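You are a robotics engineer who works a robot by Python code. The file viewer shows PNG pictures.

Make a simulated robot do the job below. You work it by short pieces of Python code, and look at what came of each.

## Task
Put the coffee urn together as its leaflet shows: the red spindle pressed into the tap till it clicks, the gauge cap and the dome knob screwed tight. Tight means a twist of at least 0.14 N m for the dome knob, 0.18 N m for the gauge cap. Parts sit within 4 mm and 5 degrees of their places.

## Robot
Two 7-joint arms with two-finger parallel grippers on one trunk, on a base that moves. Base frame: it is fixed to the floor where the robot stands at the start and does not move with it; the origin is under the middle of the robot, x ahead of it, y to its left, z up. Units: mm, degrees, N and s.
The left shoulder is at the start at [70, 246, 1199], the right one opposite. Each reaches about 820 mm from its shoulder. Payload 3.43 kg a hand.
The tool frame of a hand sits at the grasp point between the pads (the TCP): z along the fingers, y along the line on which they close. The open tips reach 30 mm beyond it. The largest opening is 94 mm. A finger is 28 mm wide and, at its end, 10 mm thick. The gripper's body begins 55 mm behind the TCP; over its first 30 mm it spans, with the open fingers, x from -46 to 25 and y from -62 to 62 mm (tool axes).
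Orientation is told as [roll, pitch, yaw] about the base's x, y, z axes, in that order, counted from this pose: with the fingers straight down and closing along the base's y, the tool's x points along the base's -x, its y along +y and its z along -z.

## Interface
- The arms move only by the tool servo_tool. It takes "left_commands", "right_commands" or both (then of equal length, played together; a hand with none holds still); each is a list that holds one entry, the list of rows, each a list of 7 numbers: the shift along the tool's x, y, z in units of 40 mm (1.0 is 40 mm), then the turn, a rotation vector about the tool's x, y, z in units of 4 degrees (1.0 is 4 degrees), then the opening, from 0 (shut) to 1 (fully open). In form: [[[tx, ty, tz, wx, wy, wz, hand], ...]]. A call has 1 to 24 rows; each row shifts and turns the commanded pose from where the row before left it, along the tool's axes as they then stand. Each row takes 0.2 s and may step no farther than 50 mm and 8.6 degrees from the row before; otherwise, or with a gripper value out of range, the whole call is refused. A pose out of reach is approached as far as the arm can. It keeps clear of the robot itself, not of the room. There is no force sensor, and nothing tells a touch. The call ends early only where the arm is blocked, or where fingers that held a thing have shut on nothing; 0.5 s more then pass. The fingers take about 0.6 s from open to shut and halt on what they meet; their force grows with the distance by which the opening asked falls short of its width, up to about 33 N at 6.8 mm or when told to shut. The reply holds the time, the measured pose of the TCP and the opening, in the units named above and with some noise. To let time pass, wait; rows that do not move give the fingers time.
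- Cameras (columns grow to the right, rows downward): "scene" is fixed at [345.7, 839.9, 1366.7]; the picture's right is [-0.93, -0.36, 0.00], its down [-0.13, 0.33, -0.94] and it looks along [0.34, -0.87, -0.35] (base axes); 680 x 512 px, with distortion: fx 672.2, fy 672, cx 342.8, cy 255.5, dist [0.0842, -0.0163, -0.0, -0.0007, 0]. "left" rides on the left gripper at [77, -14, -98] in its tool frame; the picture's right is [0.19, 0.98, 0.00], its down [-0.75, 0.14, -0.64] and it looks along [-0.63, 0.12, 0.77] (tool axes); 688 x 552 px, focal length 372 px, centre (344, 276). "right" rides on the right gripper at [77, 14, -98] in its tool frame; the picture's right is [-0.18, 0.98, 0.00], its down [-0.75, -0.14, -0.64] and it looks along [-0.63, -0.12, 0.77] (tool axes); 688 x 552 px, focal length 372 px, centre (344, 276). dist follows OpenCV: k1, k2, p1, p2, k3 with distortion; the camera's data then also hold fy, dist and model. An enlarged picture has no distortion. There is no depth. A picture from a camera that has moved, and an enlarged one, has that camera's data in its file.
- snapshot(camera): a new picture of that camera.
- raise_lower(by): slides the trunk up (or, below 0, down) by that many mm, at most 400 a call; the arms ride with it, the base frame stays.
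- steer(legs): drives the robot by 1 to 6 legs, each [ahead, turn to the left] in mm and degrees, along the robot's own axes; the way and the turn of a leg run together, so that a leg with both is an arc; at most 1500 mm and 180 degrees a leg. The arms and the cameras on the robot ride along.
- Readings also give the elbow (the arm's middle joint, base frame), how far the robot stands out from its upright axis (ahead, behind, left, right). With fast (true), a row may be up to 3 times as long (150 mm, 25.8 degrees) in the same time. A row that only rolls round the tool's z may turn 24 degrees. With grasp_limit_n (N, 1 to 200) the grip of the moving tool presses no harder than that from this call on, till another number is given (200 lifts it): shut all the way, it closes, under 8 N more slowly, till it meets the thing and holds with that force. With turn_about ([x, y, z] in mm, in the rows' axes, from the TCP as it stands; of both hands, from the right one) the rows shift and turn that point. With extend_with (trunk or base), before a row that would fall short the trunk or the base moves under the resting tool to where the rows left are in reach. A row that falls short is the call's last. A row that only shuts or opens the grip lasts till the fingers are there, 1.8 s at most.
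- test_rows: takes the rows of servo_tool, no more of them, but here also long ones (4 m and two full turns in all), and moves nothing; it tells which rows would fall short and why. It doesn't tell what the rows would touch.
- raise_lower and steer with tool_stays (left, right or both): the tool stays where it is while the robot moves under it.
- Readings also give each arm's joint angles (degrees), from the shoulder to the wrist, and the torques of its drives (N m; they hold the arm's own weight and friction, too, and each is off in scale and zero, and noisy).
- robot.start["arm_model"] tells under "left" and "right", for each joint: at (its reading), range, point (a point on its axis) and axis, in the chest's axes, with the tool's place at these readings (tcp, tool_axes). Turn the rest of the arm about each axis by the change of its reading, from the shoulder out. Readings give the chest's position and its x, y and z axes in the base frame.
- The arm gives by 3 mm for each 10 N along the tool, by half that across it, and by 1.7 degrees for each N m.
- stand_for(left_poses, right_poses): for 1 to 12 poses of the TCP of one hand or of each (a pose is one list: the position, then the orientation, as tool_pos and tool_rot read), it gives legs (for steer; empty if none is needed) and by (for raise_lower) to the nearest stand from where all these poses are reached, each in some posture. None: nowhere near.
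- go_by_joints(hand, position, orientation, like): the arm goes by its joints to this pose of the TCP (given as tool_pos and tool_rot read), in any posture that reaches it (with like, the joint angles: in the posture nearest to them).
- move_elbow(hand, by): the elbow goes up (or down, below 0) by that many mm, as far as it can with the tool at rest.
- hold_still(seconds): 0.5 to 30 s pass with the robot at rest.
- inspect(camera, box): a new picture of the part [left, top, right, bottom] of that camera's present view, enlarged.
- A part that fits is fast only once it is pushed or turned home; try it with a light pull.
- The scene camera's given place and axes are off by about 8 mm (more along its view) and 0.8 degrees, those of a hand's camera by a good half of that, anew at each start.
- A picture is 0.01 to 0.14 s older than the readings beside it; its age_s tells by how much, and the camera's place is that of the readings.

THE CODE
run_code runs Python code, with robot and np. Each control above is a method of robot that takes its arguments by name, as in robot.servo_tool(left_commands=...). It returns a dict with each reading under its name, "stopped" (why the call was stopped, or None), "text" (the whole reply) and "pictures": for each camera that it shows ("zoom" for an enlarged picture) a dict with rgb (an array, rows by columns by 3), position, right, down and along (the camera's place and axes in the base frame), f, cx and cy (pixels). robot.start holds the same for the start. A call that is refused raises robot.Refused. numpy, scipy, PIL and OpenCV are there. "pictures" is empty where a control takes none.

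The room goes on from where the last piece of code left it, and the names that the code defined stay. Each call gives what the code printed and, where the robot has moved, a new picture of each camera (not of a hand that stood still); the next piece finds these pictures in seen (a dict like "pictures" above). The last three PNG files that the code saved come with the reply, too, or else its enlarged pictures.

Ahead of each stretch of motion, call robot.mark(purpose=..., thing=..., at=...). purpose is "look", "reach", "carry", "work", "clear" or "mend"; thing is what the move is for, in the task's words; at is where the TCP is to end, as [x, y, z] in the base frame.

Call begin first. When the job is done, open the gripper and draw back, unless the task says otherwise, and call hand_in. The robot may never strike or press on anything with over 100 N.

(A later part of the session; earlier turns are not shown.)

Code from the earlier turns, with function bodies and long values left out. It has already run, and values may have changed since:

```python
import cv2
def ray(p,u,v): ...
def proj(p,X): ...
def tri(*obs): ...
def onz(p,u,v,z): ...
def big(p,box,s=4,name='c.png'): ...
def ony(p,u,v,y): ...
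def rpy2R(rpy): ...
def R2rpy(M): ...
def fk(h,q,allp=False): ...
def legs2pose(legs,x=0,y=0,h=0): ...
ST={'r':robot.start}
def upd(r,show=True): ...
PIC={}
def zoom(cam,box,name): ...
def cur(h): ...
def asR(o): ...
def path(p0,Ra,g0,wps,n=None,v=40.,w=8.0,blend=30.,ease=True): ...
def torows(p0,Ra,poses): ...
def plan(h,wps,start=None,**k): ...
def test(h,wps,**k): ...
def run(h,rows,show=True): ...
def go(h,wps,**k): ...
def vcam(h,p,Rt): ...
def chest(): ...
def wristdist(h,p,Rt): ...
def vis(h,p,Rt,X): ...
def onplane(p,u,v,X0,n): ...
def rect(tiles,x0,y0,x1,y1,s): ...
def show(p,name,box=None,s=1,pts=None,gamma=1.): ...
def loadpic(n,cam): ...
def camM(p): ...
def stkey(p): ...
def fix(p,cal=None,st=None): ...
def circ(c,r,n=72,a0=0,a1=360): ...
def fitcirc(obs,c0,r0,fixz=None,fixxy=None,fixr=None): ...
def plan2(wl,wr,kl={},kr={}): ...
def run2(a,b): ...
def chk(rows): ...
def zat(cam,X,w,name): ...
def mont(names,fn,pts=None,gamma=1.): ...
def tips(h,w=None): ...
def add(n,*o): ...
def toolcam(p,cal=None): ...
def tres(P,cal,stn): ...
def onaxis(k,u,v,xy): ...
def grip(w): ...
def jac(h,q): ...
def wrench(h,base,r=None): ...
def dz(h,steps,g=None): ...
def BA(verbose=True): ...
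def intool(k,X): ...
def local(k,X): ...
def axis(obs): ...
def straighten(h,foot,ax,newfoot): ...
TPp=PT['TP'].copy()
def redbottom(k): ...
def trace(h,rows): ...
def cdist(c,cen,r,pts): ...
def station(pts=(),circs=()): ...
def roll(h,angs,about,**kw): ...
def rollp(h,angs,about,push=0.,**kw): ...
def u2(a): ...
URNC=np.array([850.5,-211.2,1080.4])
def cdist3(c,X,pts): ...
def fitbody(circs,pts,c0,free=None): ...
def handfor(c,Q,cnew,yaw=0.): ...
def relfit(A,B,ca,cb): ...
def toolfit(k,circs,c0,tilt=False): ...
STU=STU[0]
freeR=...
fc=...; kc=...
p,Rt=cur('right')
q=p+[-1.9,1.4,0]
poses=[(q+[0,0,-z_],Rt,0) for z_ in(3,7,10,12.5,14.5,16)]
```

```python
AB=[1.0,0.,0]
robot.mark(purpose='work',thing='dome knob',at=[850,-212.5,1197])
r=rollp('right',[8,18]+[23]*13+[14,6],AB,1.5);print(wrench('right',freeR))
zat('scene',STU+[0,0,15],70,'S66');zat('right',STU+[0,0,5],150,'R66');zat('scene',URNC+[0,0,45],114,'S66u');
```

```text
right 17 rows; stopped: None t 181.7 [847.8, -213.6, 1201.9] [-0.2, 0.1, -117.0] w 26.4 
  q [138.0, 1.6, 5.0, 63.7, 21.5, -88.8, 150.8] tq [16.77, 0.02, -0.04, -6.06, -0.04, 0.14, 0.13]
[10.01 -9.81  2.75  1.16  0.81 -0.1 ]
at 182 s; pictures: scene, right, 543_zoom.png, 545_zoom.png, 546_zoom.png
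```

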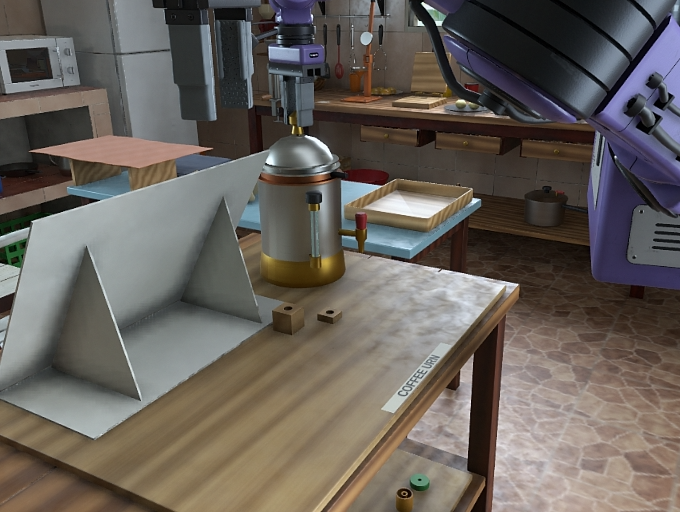

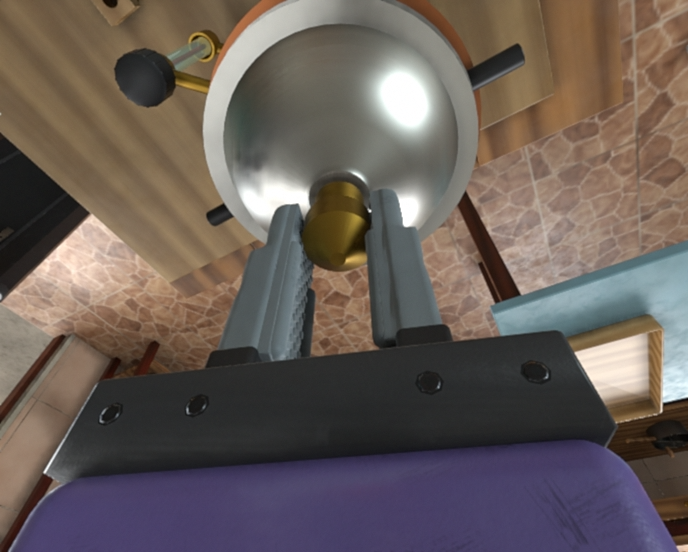

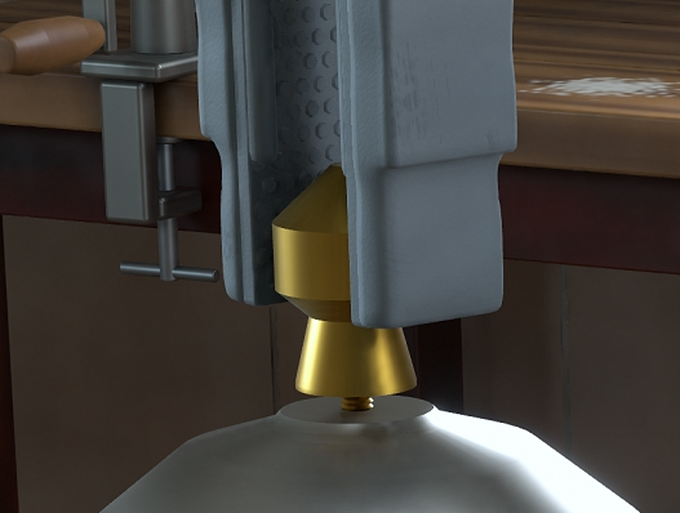

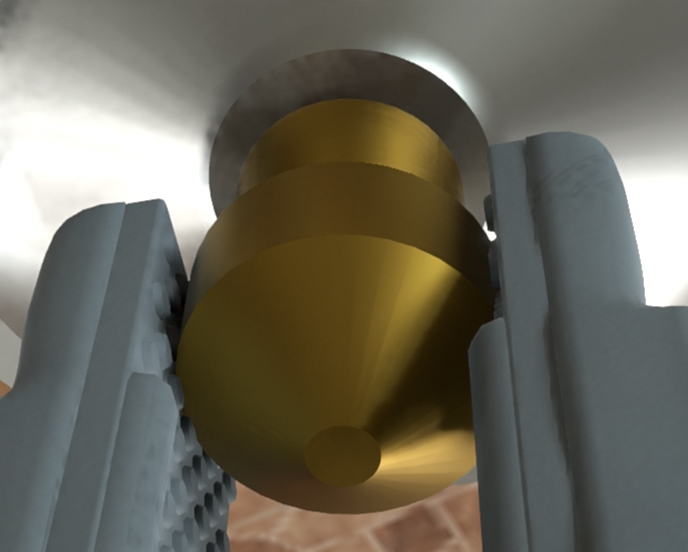

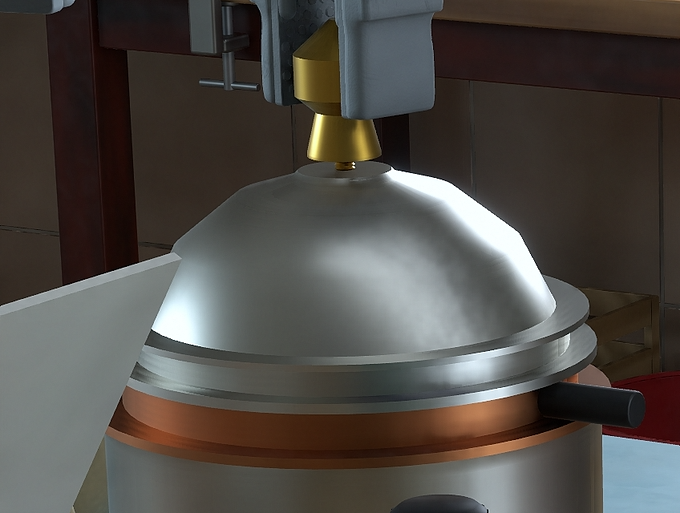

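```python
def regrip(lift):
    ST['kw']=dict(turn_about=AB)
    return run('right',[[0,0,-lift/40,0,0,0,0]]+grip(36)+[[0,0,0,0,0,-a/4.,36/94] for a in [12]+[23.6]*13+[18,8.2]]+grip(0))
def stroke(push,angs):
    ST['kw']=dict(turn_about=AB)
    return run('right',[[0,0,push/40,0,0,3/4.,0]]+[[0,0,0,0,0,a/4.,0] for a in angs])
for k in range(2):
    regrip(2.9);r=stroke(3.8,[14]+[23.5]*13+[16,6.5])
    zat('scene',STU+[0,0,15],70,'S67_%d'%k)
zat('scene',URNC+[0,0,45],114,'S67u');
```

```text
right 19 rows; stopped: None t 186.3 [849.4, -213.1, 1202.5] [-0.3, 0.0, -131.9] w 26.6 
  q [108.6, 32.6, 81.8, 63.8, -34.2, -122.3, -150.8] tq [19.47, -1.29, 6.97, -1.48, -0.17, 0.01, 0.04]
right 17 rows; stopped: None t 190.2 [848.1, -212.2, 1199.1] [-0.1, 0.1, -116.8] w 26.6 
  q [138.0, 1.1, 4.4, 63.7, 22.3, -88.9, 150.3] tq [15.17, -0.35, 0.33, -6.02, 0.18, 0.14, 0.14]
right 19 rows; stopped: None t 194.8 [848.6, -212.7, 1198.9] [-0.2, -0.2, -131.8] w 26.6 
  q [108.4, 32.5, 82.1, 63.8, -34.5, -122.6, -150.7] tq [20.18, -0.99, 6.85, -1.12, 0.0, 0.17, 0.08]
right 17 rows; stopped: None t 198.7 [850.3, -213.7, 1199.2] [-0.2, 0.3, -116.8] w 26.2 
  q [138.1, 1.6, 4.8, 64.2, 21.6, -88.2, 150.1] tq [15.63, -0.49, 0.43, -5.17, 0.12, 0.05, 0.16]
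at 199 s; pictures: scene, 550_zoom.png, 553_zoom.png, 554_zoom.png
```

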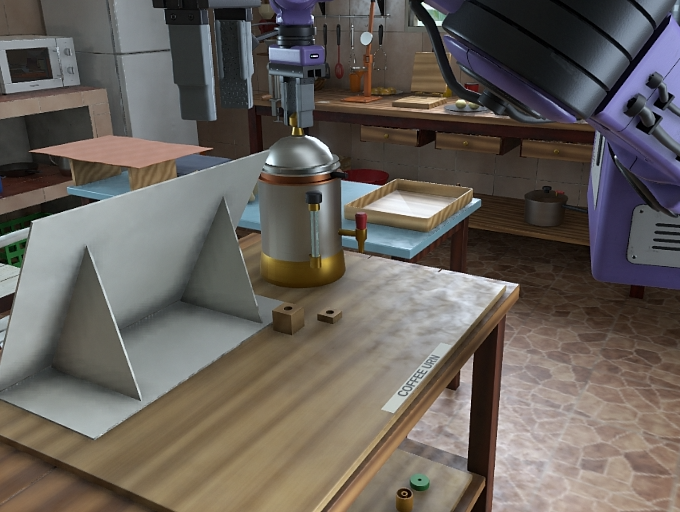

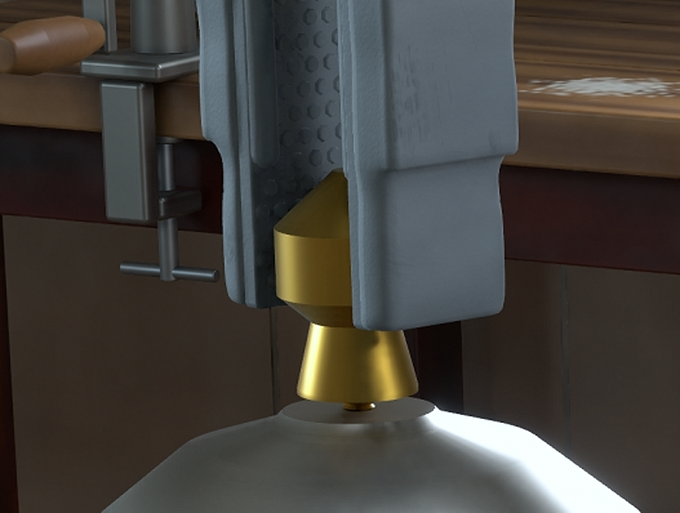

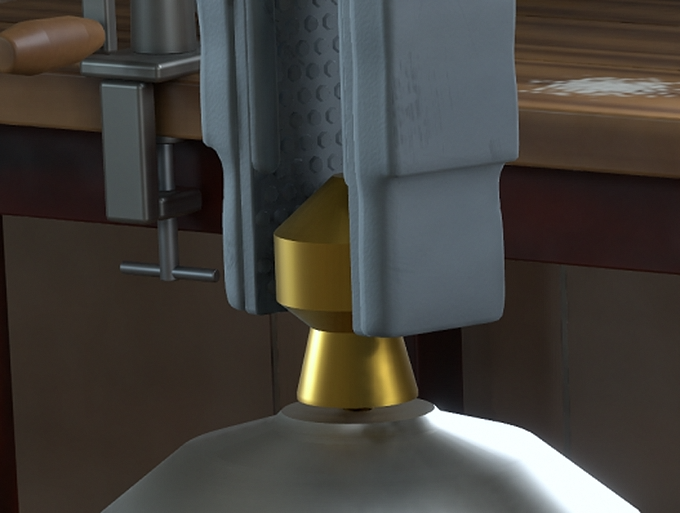

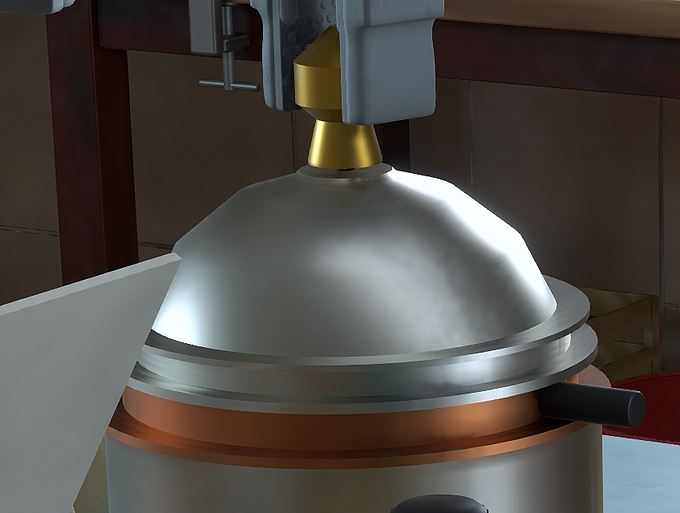

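```python
regrip(2.8);r=stroke(3.8,[14]+[23.5]*13+[16,6.5]);zat('scene',STU+[0,0,15],70,'S68');zat('right',STU+[0,0,5],150,'R68')
r=regrip(2.8);freeR=r
zat('scene',URNC+[0,0,45],114,'S68u');
```

```text
right 19 rows; stopped: None t 203.3 [849.1, -213.0, 1198.5] [-0.1, -0.1, -131.9] w 26.8 
  q [107.8, 32.6, 82.8, 63.8, -34.9, -122.8, -150.5] tq [19.95, -0.14, 6.92, -1.33, -0.12, -0.02, 0.15]
right 17 rows; stopped: None t 207.2 [849.4, -212.2, 1199.0] [0.0, 0.1, -116.8] w 26.8 
  q [137.8, 2.0, 5.5, 64.1, 20.6, -88.1, 150.7] tq [15.34, -0.23, 0.2, -5.63, 0.06, -0.12, 0.15]
right 19 rows; stopped: None t 211.8 [849.7, -212.5, 1197.8] [-0.3, -0.1, -132.0] w 26.8 
  q [106.5, 32.9, 84.8, 63.9, -35.6, -124.0, -149.7] tq [20.21, -0.22, 7.14, -0.99, 0.11, -0.01, 0.13]
at 212 s; pictures: scene, right, 558_zoom.png, 560_zoom.png, 562_zoom.png
```

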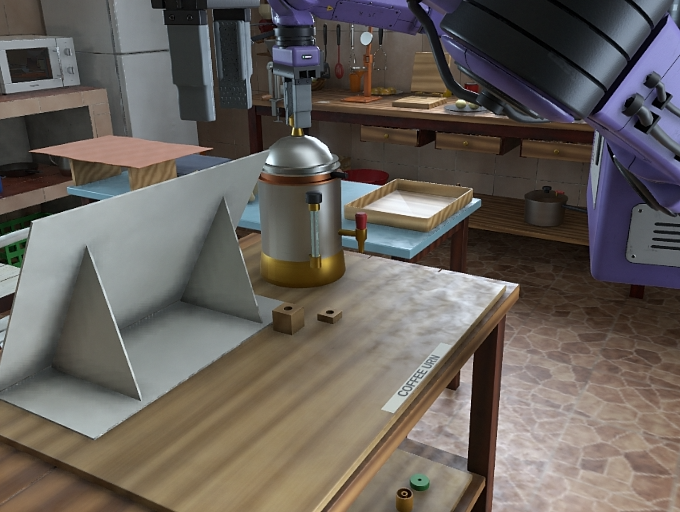

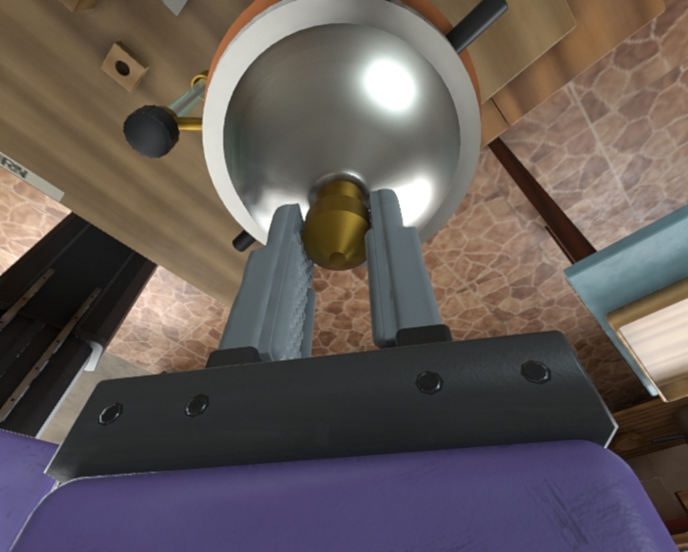

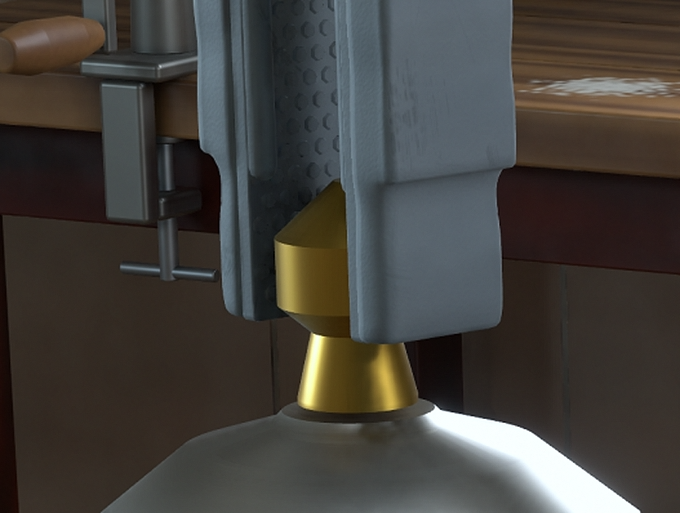

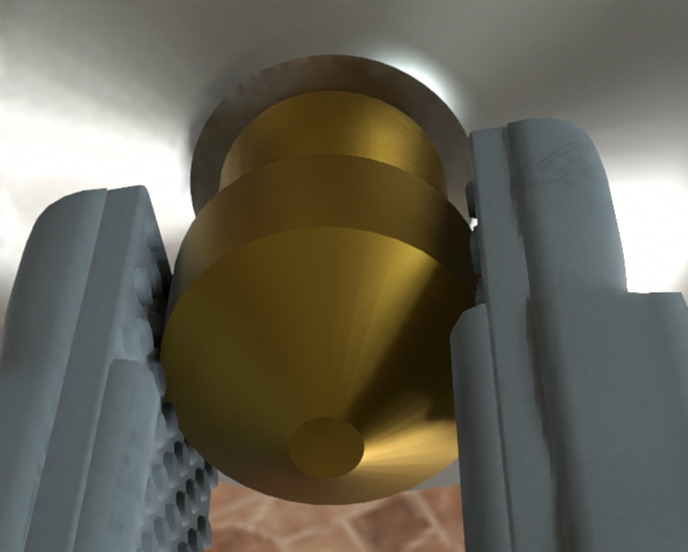

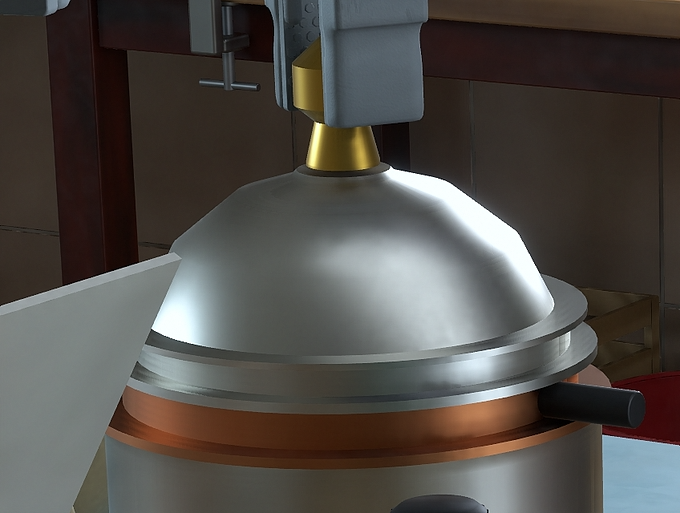

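```python
def handle_u(k):
    a=cv2.cvtColor(PIC[k]['rgb'],cv2.COLOR_RGB2GRAY);b=cv2.cvtColor(PIC['S65u']['rgb'],cv2.COLOR_RGB2GRAY)[378:432,580:655]
    m=cv2.matchTemplate(a[350:460,540:680],b,cv2.TM_CCOEFF_NORMED);j=np.unravel_index(m.argmax(),m.shape);return int(j[1]-40),int(j[0]-28),round(float(m.max()),2)
r=stroke(3.8,[14]+[23.5]*8+[16,6]);zat('scene',URNC+[0,0,45],114,'S69u');print(handle_u('S69u'));tot=227
for k in range(2):
    if r['right_joint torques'][6]>0.21 or abs(handle_u('S69u')[1])>1: break
    r=rollp('right',[9,20,20,10],AB,0.);tot+=59;zat('scene',URNC+[0,0,45],114,'S69u');print(handle_u('S69u'))
print(tot);zat('scene',STU+[0,0,15],70,'S69');
```

```text
right 12 rows; stopped: None t 214.7 [851.9, -213.3, 1197.2] [-0.2, 0.0, 1.1] w 26.4 
  q [132.1, 17.5, 31.4, 63.3, -6.0, -95.0, 49.6] tq [15.49, -1.27, 2.78, -3.82, 0.18, -0.43, 0.15]
(0, 0, 0.97)
right 4 rows; stopped: None t 216.0 [850.3, -214.3, 1197.7] [0.1, 0.1, -58.0] w 26.4 
  q [136.0, 10.2, 17.8, 63.8, 6.7, -90.3, 99.9] tq [15.64, -1.09, 1.81, -4.49, 0.24, 0.05, 0.14]
(0, 0, 0.97)
right 4 rows; stopped: None t 217.3 [848.9, -211.8, 1197.0] [-0.1, 0.1, -116.9] w 26.4 
  q [138.0, 2.2, 5.9, 64.3, 20.2, -88.1, 151.0] tq [15.41, -0.23, 0.41, -5.07, 0.13, 0.11, 0.12]
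(0, 0, 0.98)
345
at 217 s; pictures: scene, right, 567_zoom.png, 569_zoom.png, 570_zoom.png
```

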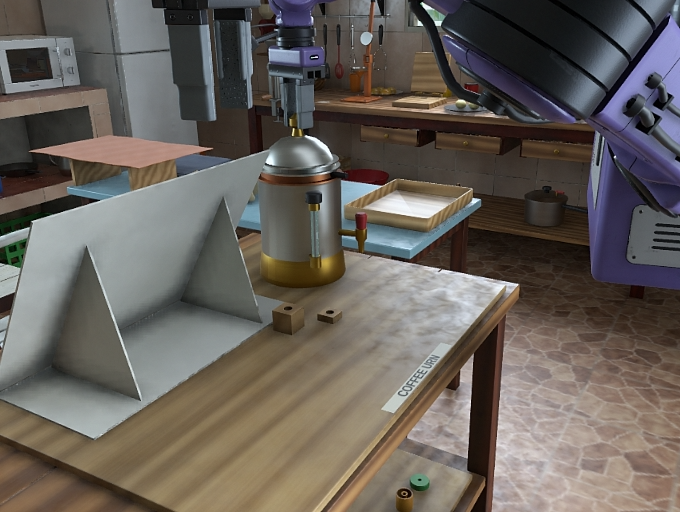

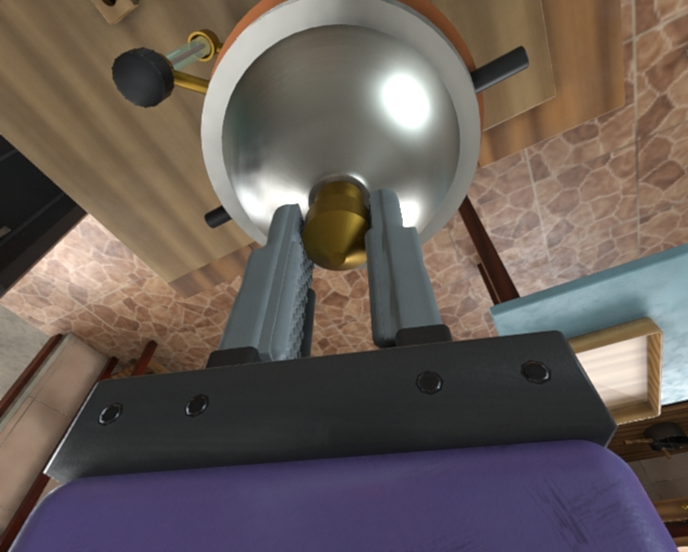

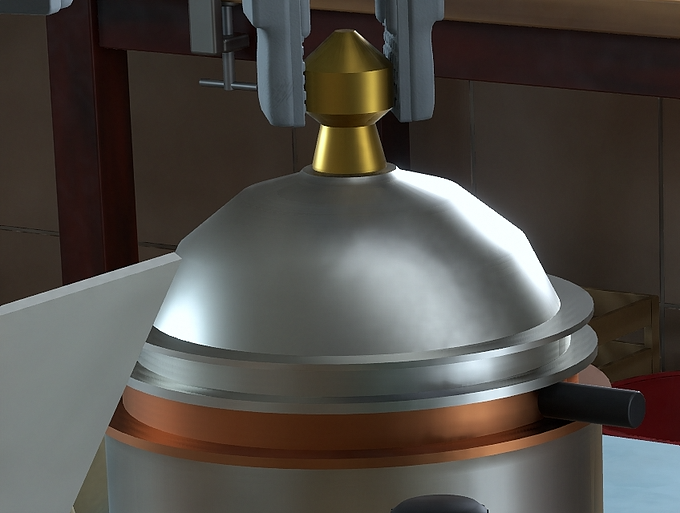

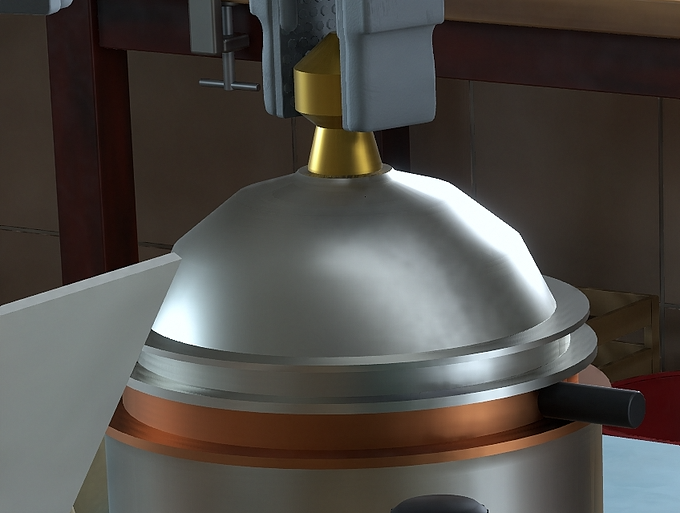

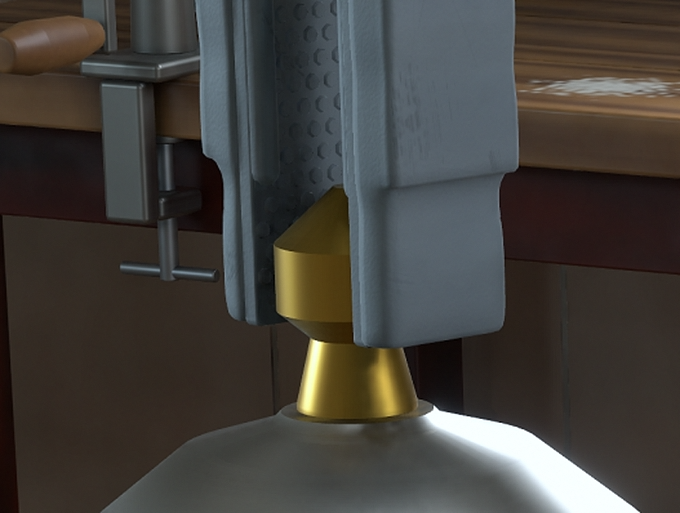

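```python
ST['kw']=dict(turn_about=AB)
r=run('right',[[0,0,-2.8/40,0,0,0,0]]+grip(36)+[[0,0,0,0,0,-a/4.,36/94] for a in [12]+[23.6]*9+[12,6]]+grip(0));freeR=r
r=stroke(5,[14,20,16,8]);tot=61;print(wrench('right',freeR));zat('scene',URNC+[0,0,45],114,'S70u')
for k in range(6):
    if r['right_joint torques'][6]>0.22 or abs(handle_u('S70u')[1])>1: break
    r=rollp('right',[8,12,6],AB,0.);tot+=26;zat('scene',URNC+[0,0,45],114,'S70u');print(handle_u('S70u'))
print(tot);zat('scene',STU+[0,0,15],70,'S70');
```

```text
right 15 rows; stopped: None t 221.1 [849.8, -211.8, 1197.9] [0.3, -0.4, 125.5] w 26.8 
  q [119.0, 29.2, 61.6, 63.6, -25.9, -110.1, -58.0] tq [19.66, -0.82, 6.31, -2.87, 0.0, 0.03, 0.13]
right 5 rows; stopped: None t 222.6 [849.3, -211.5, 1196.4] [0.3, -0.3, 64.6] w 26.8 
  q [126.1, 24.8, 46.8, 63.8, -17.7, -101.8, -5.0] tq [15.23, -1.65, 3.69, -3.75, -0.09, 0.25, 0.22]
[ 5.02 -1.37 -6.69  0.25  0.37 -0.11]
right 3 rows; stopped: None t 223.7 [849.4, -211.0, 1198.1] [0.2, 0.0, 38.7] w 26.8 
  q [128.2, 22.5, 41.5, 63.6, -14.0, -99.3, 18.0] tq [14.94, -1.19, 3.03, -3.89, 0.06, -0.11, 0.33]
(0, 0, 0.97)
87
at 224 s; pictures: scene, right, 574_zoom.png, 576_zoom.png, 577_zoom.png
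```

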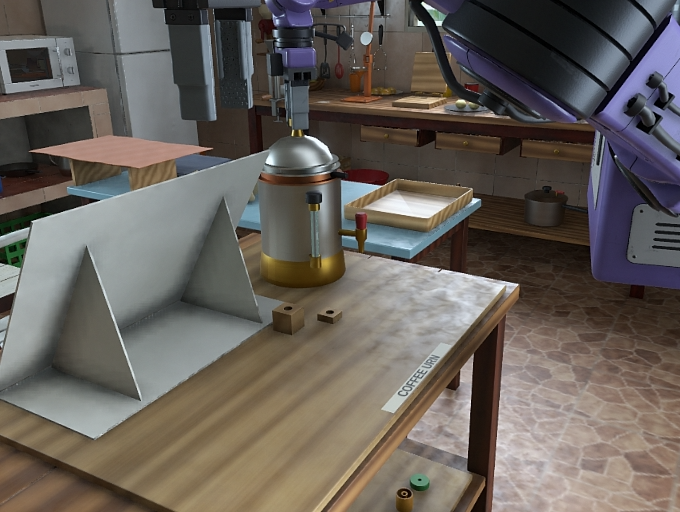

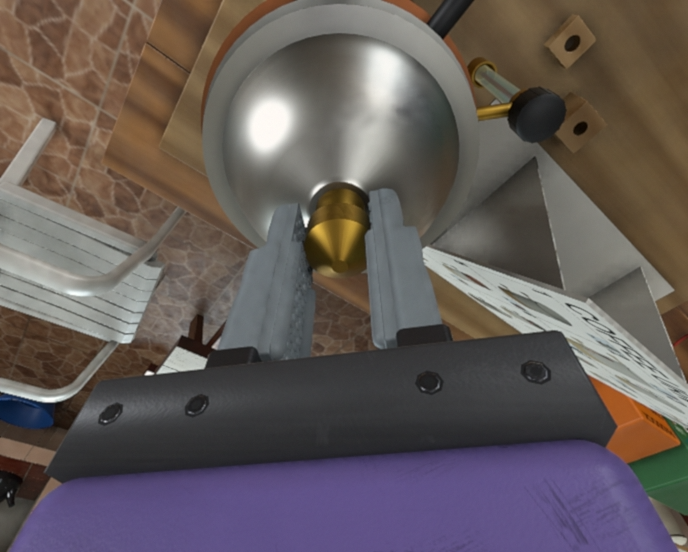

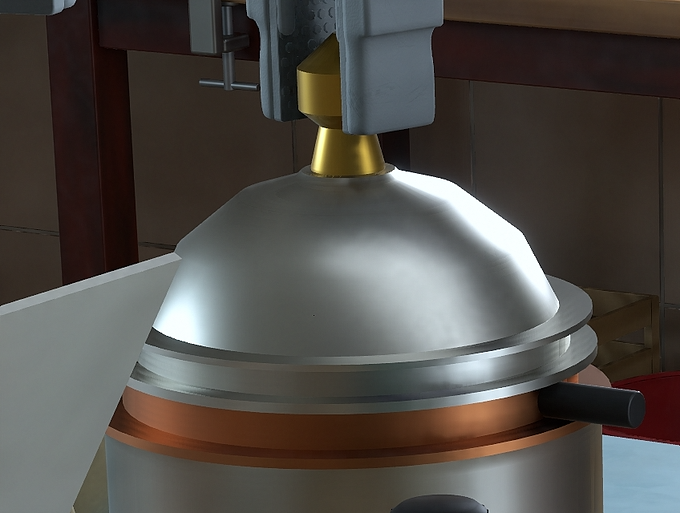

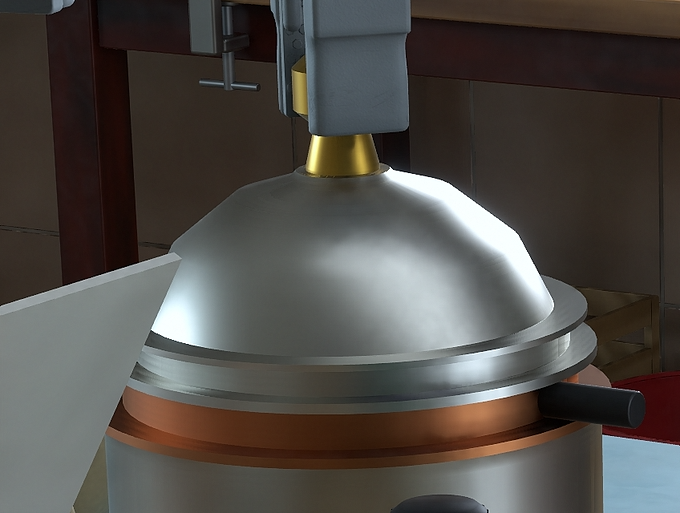

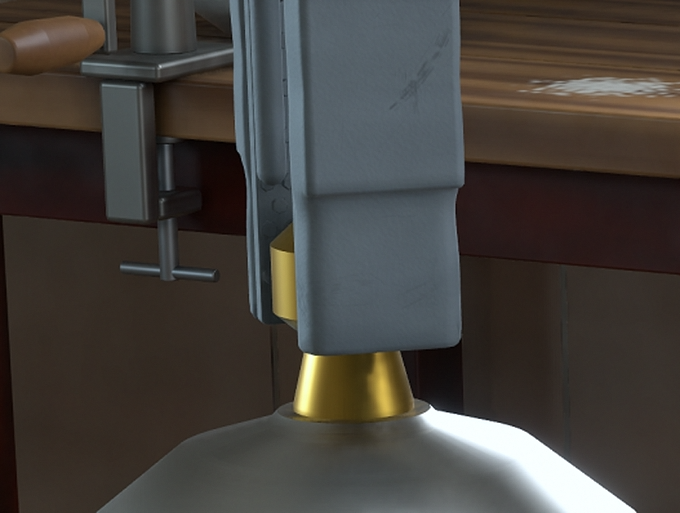

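```python
zat('right',STU+[0,0,5],150,'R70')
r=rollp('right',[4,5],AB,1.0);zat('right',STU+[0,0,5],150,'R71');zat('scene',URNC+[0,0,45],114,'S71u');print(handle_u('S71u'))
```

```text
right 2 rows; stopped: None t 224.4 [849.5, -210.8, 1198.0] [0.2, 0.0, 30.1] w 26.8 
  q [129.2, 21.4, 39.2, 63.6, -12.3, -98.0, 25.3] tq [13.44, -1.13, 2.29, -3.01, 0.01, -0.01, 0.36]
(0, 0, 0.97)
at 224 s; pictures: scene, right, 580_zoom.png, 583_zoom.png, 584_zoom.png
```

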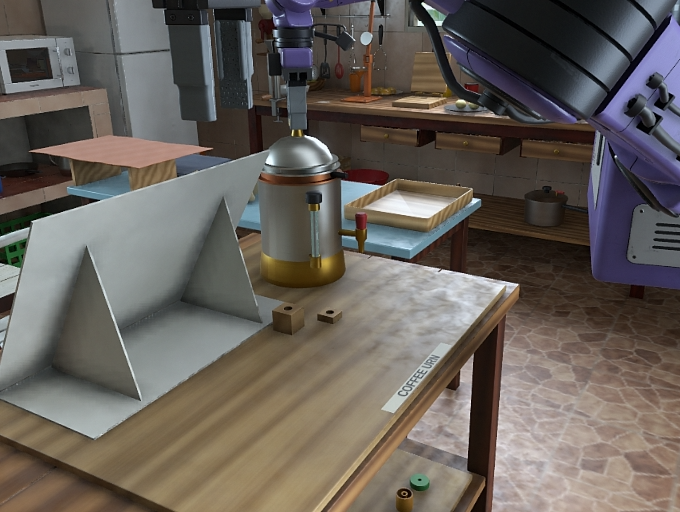

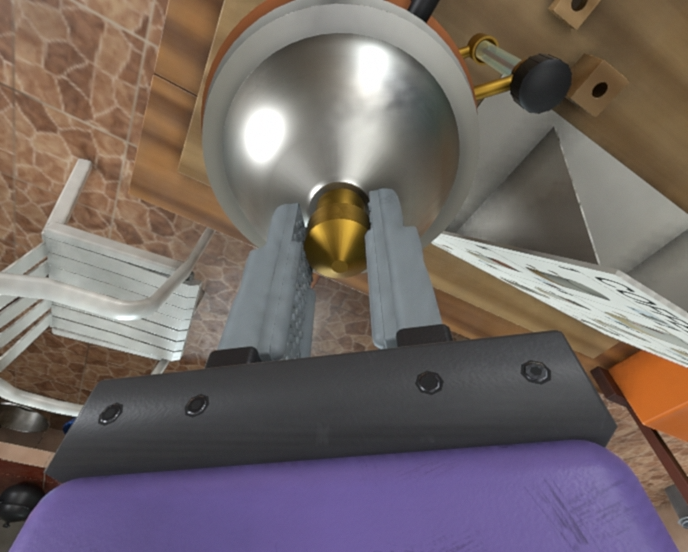

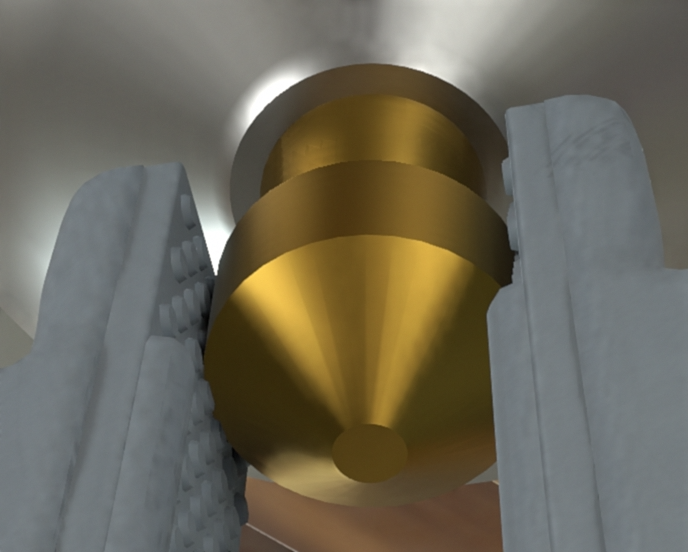

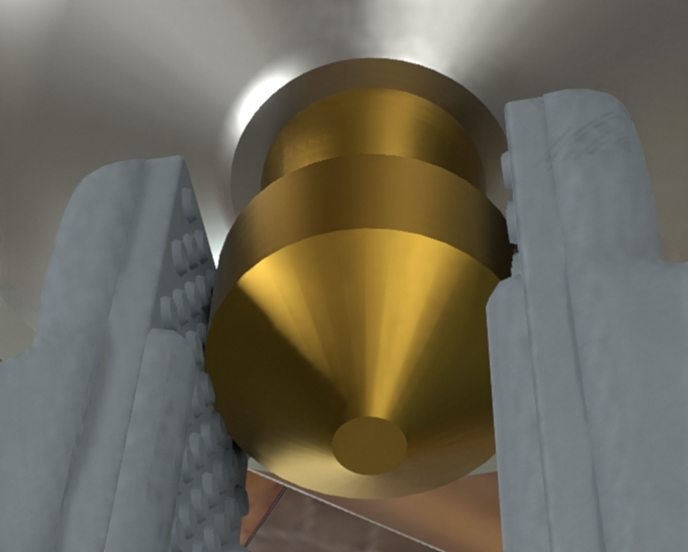

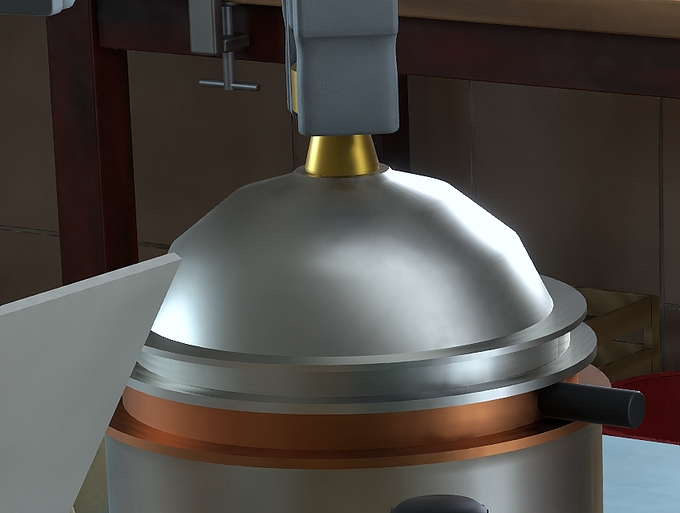

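```python
robot.mark(purpose='clear',thing='dome knob',at=[770,-215,1350])
r=run('right',dz('right',[-4.5])+grip(44));p,Rt=cur('right')
rows=plan('right',[(p+[0,0,50],Rt,60,22),([770,-215,1350],[0,0,10],94,32)],blend=25);t=robot.test_rows(right_commands=[rows])['text'];print(t)
if 'every row is in reach' in t:
    r=run('right',rows)
    zat('scene',[820,-190,1040],230,'Sfin');zat('scene',TPp+[0,0,15],80,'Sfin_tap');zat('right',URNC+[-20,10,20],330,'Rfin')
```

```text
right 2 rows; stopped: None t 225.5 [850.7, -211.5, 1195.1] [0.2, 0.0, 29.6] w 43.9 
  q [129.5, 21.5, 38.9, 64.0, -12.4, -97.7, 25.7] tq [18.98, -1.42, 4.79, -5.62, 0.0, -0.07, 0.09]
every row is in reach
right 8 rows; stopped: None t 227.7 [770.7, -214.7, 1350.9] [0.0, -0.1, 9.9] w 93.9 
  q [152.1, 20.9, 33.6, 69.9, 7.1, -116.0, 54.2] tq [14.54, -1.83, 3.92, -6.39, 0.08, -0.16, 0.05]
at 228 s; pictures: scene, right, 589_zoom.png, 590_zoom.png, 592_zoom.png
```

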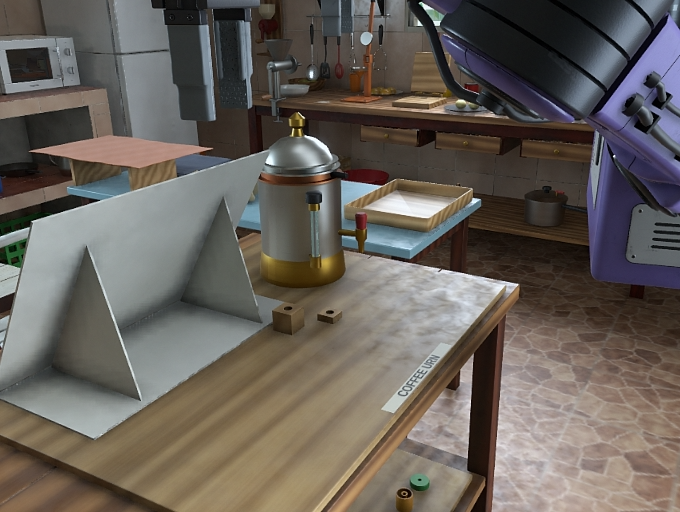

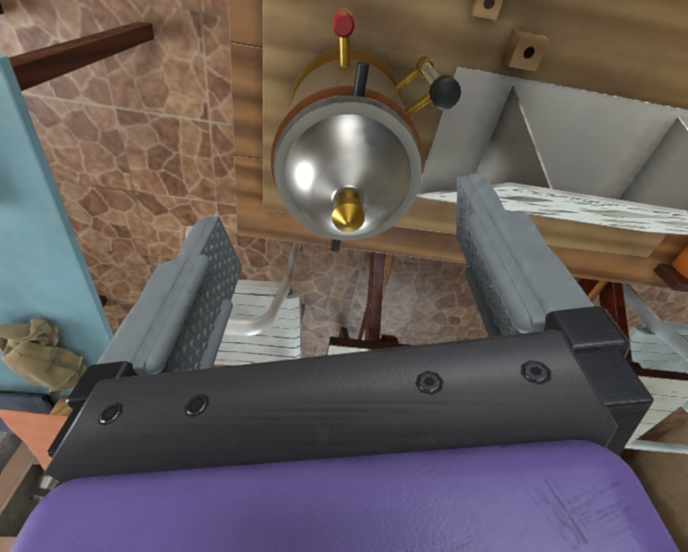

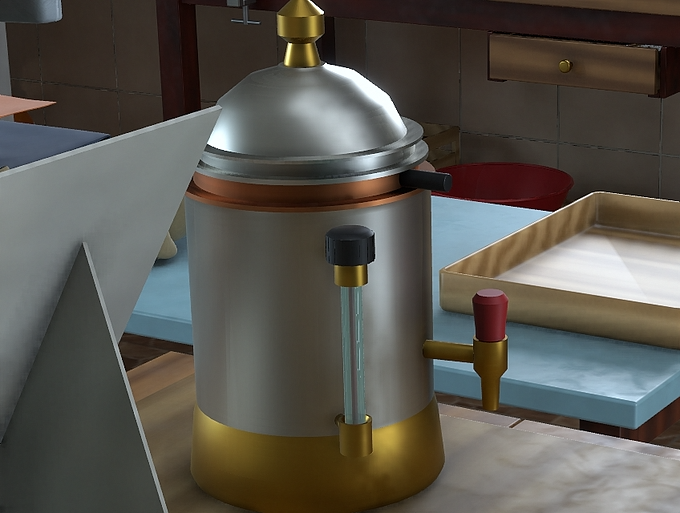

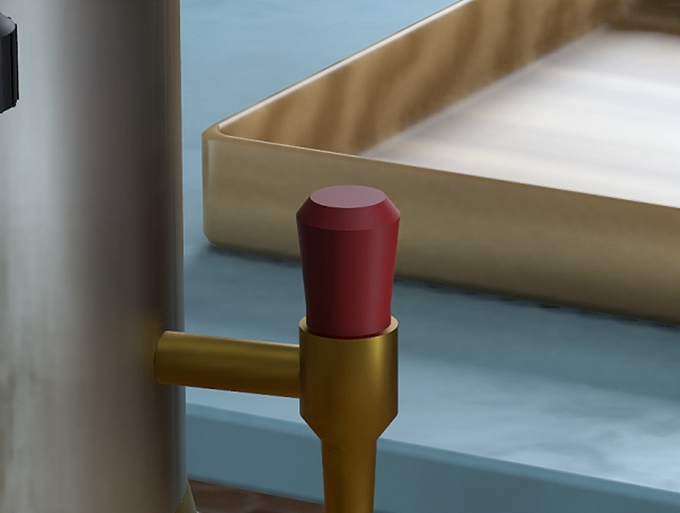

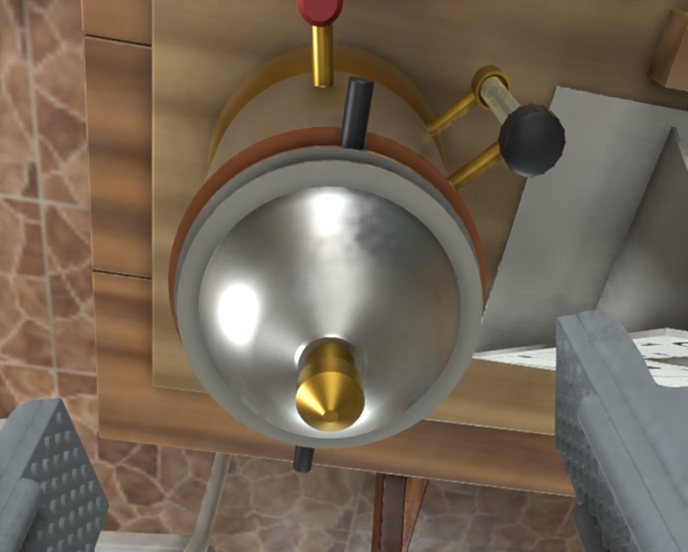

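```python
c=fix(PIC['Rfin']);a=onz(c,361.5,80,1089);b=onz(c,302,470,1092);tp=onz(c,320,6,1019);gc=onz(c,532,143,1078);kt=onz(c,332,416,1192.5)
pf=fitcirc({'Rfin':[(169,285),(488,285),(330,127),(215,172),(445,177)]},URNC,79,fixz=1085.3);ld=fitcirc({'Rfin':[(175,305),(484,305),(330,160),(330,447)]},URNC,72,fixz=1109.5)
ang=lambda d:np.degrees(np.arctan2(d[1],d[0]))%360
print('pot',pf,'lid',ld,'knob',kt);print('handles',ang(a-b),'tap',ang(tp-pf[0]),'gauge',ang(gc-pf[0]),'radii',np.linalg.norm((tp-pf[0])[:2]),np.linalg.norm((gc-pf[0])[:2]))
zat('scene',URNC+[0,0,45],114,'Sfu')
for nm,u,v,r0 in(('urn',602,435,76.6),('pot',611,380,78.9),('basket',597,340,73.9),('lid',587,303,72.2)): print(nm,onaxis('S71u',u,v,URNC)[0]-r0)
```

```text
pot (array([ 848.5 , -209.42, 1085.3 ]), 78.41, 0.56) lid (array([ 848.61, -208.79, 1109.5 ]), 71.9, 1.05) knob [ 848.42 -208.28 1192.5 ]
handles 171.27532216580943 tap 181.46213760871254 gauge 127.37765115624616 radii 115.37295282271474 114.49850052294282
urn -0.3999999999999915
pot 0.28999999999999204
basket 1.2299999999999898
lid 0.09999999999999432
at 228 s; pictures: 594_zoom.png
```

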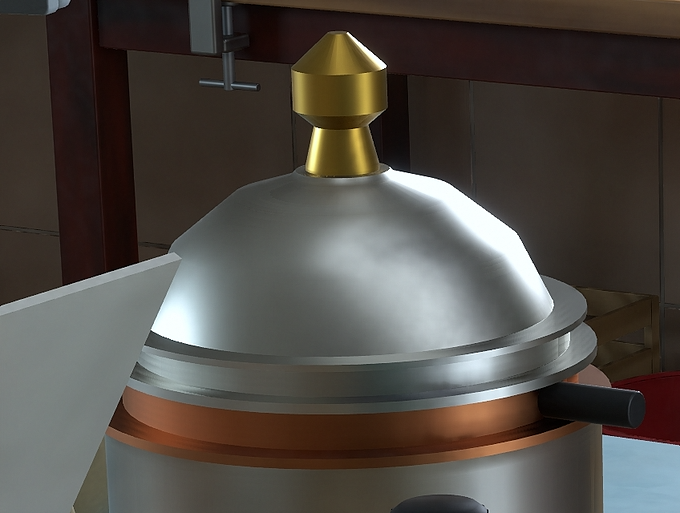

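Request:
hand_in()

```text
Handed in.
```

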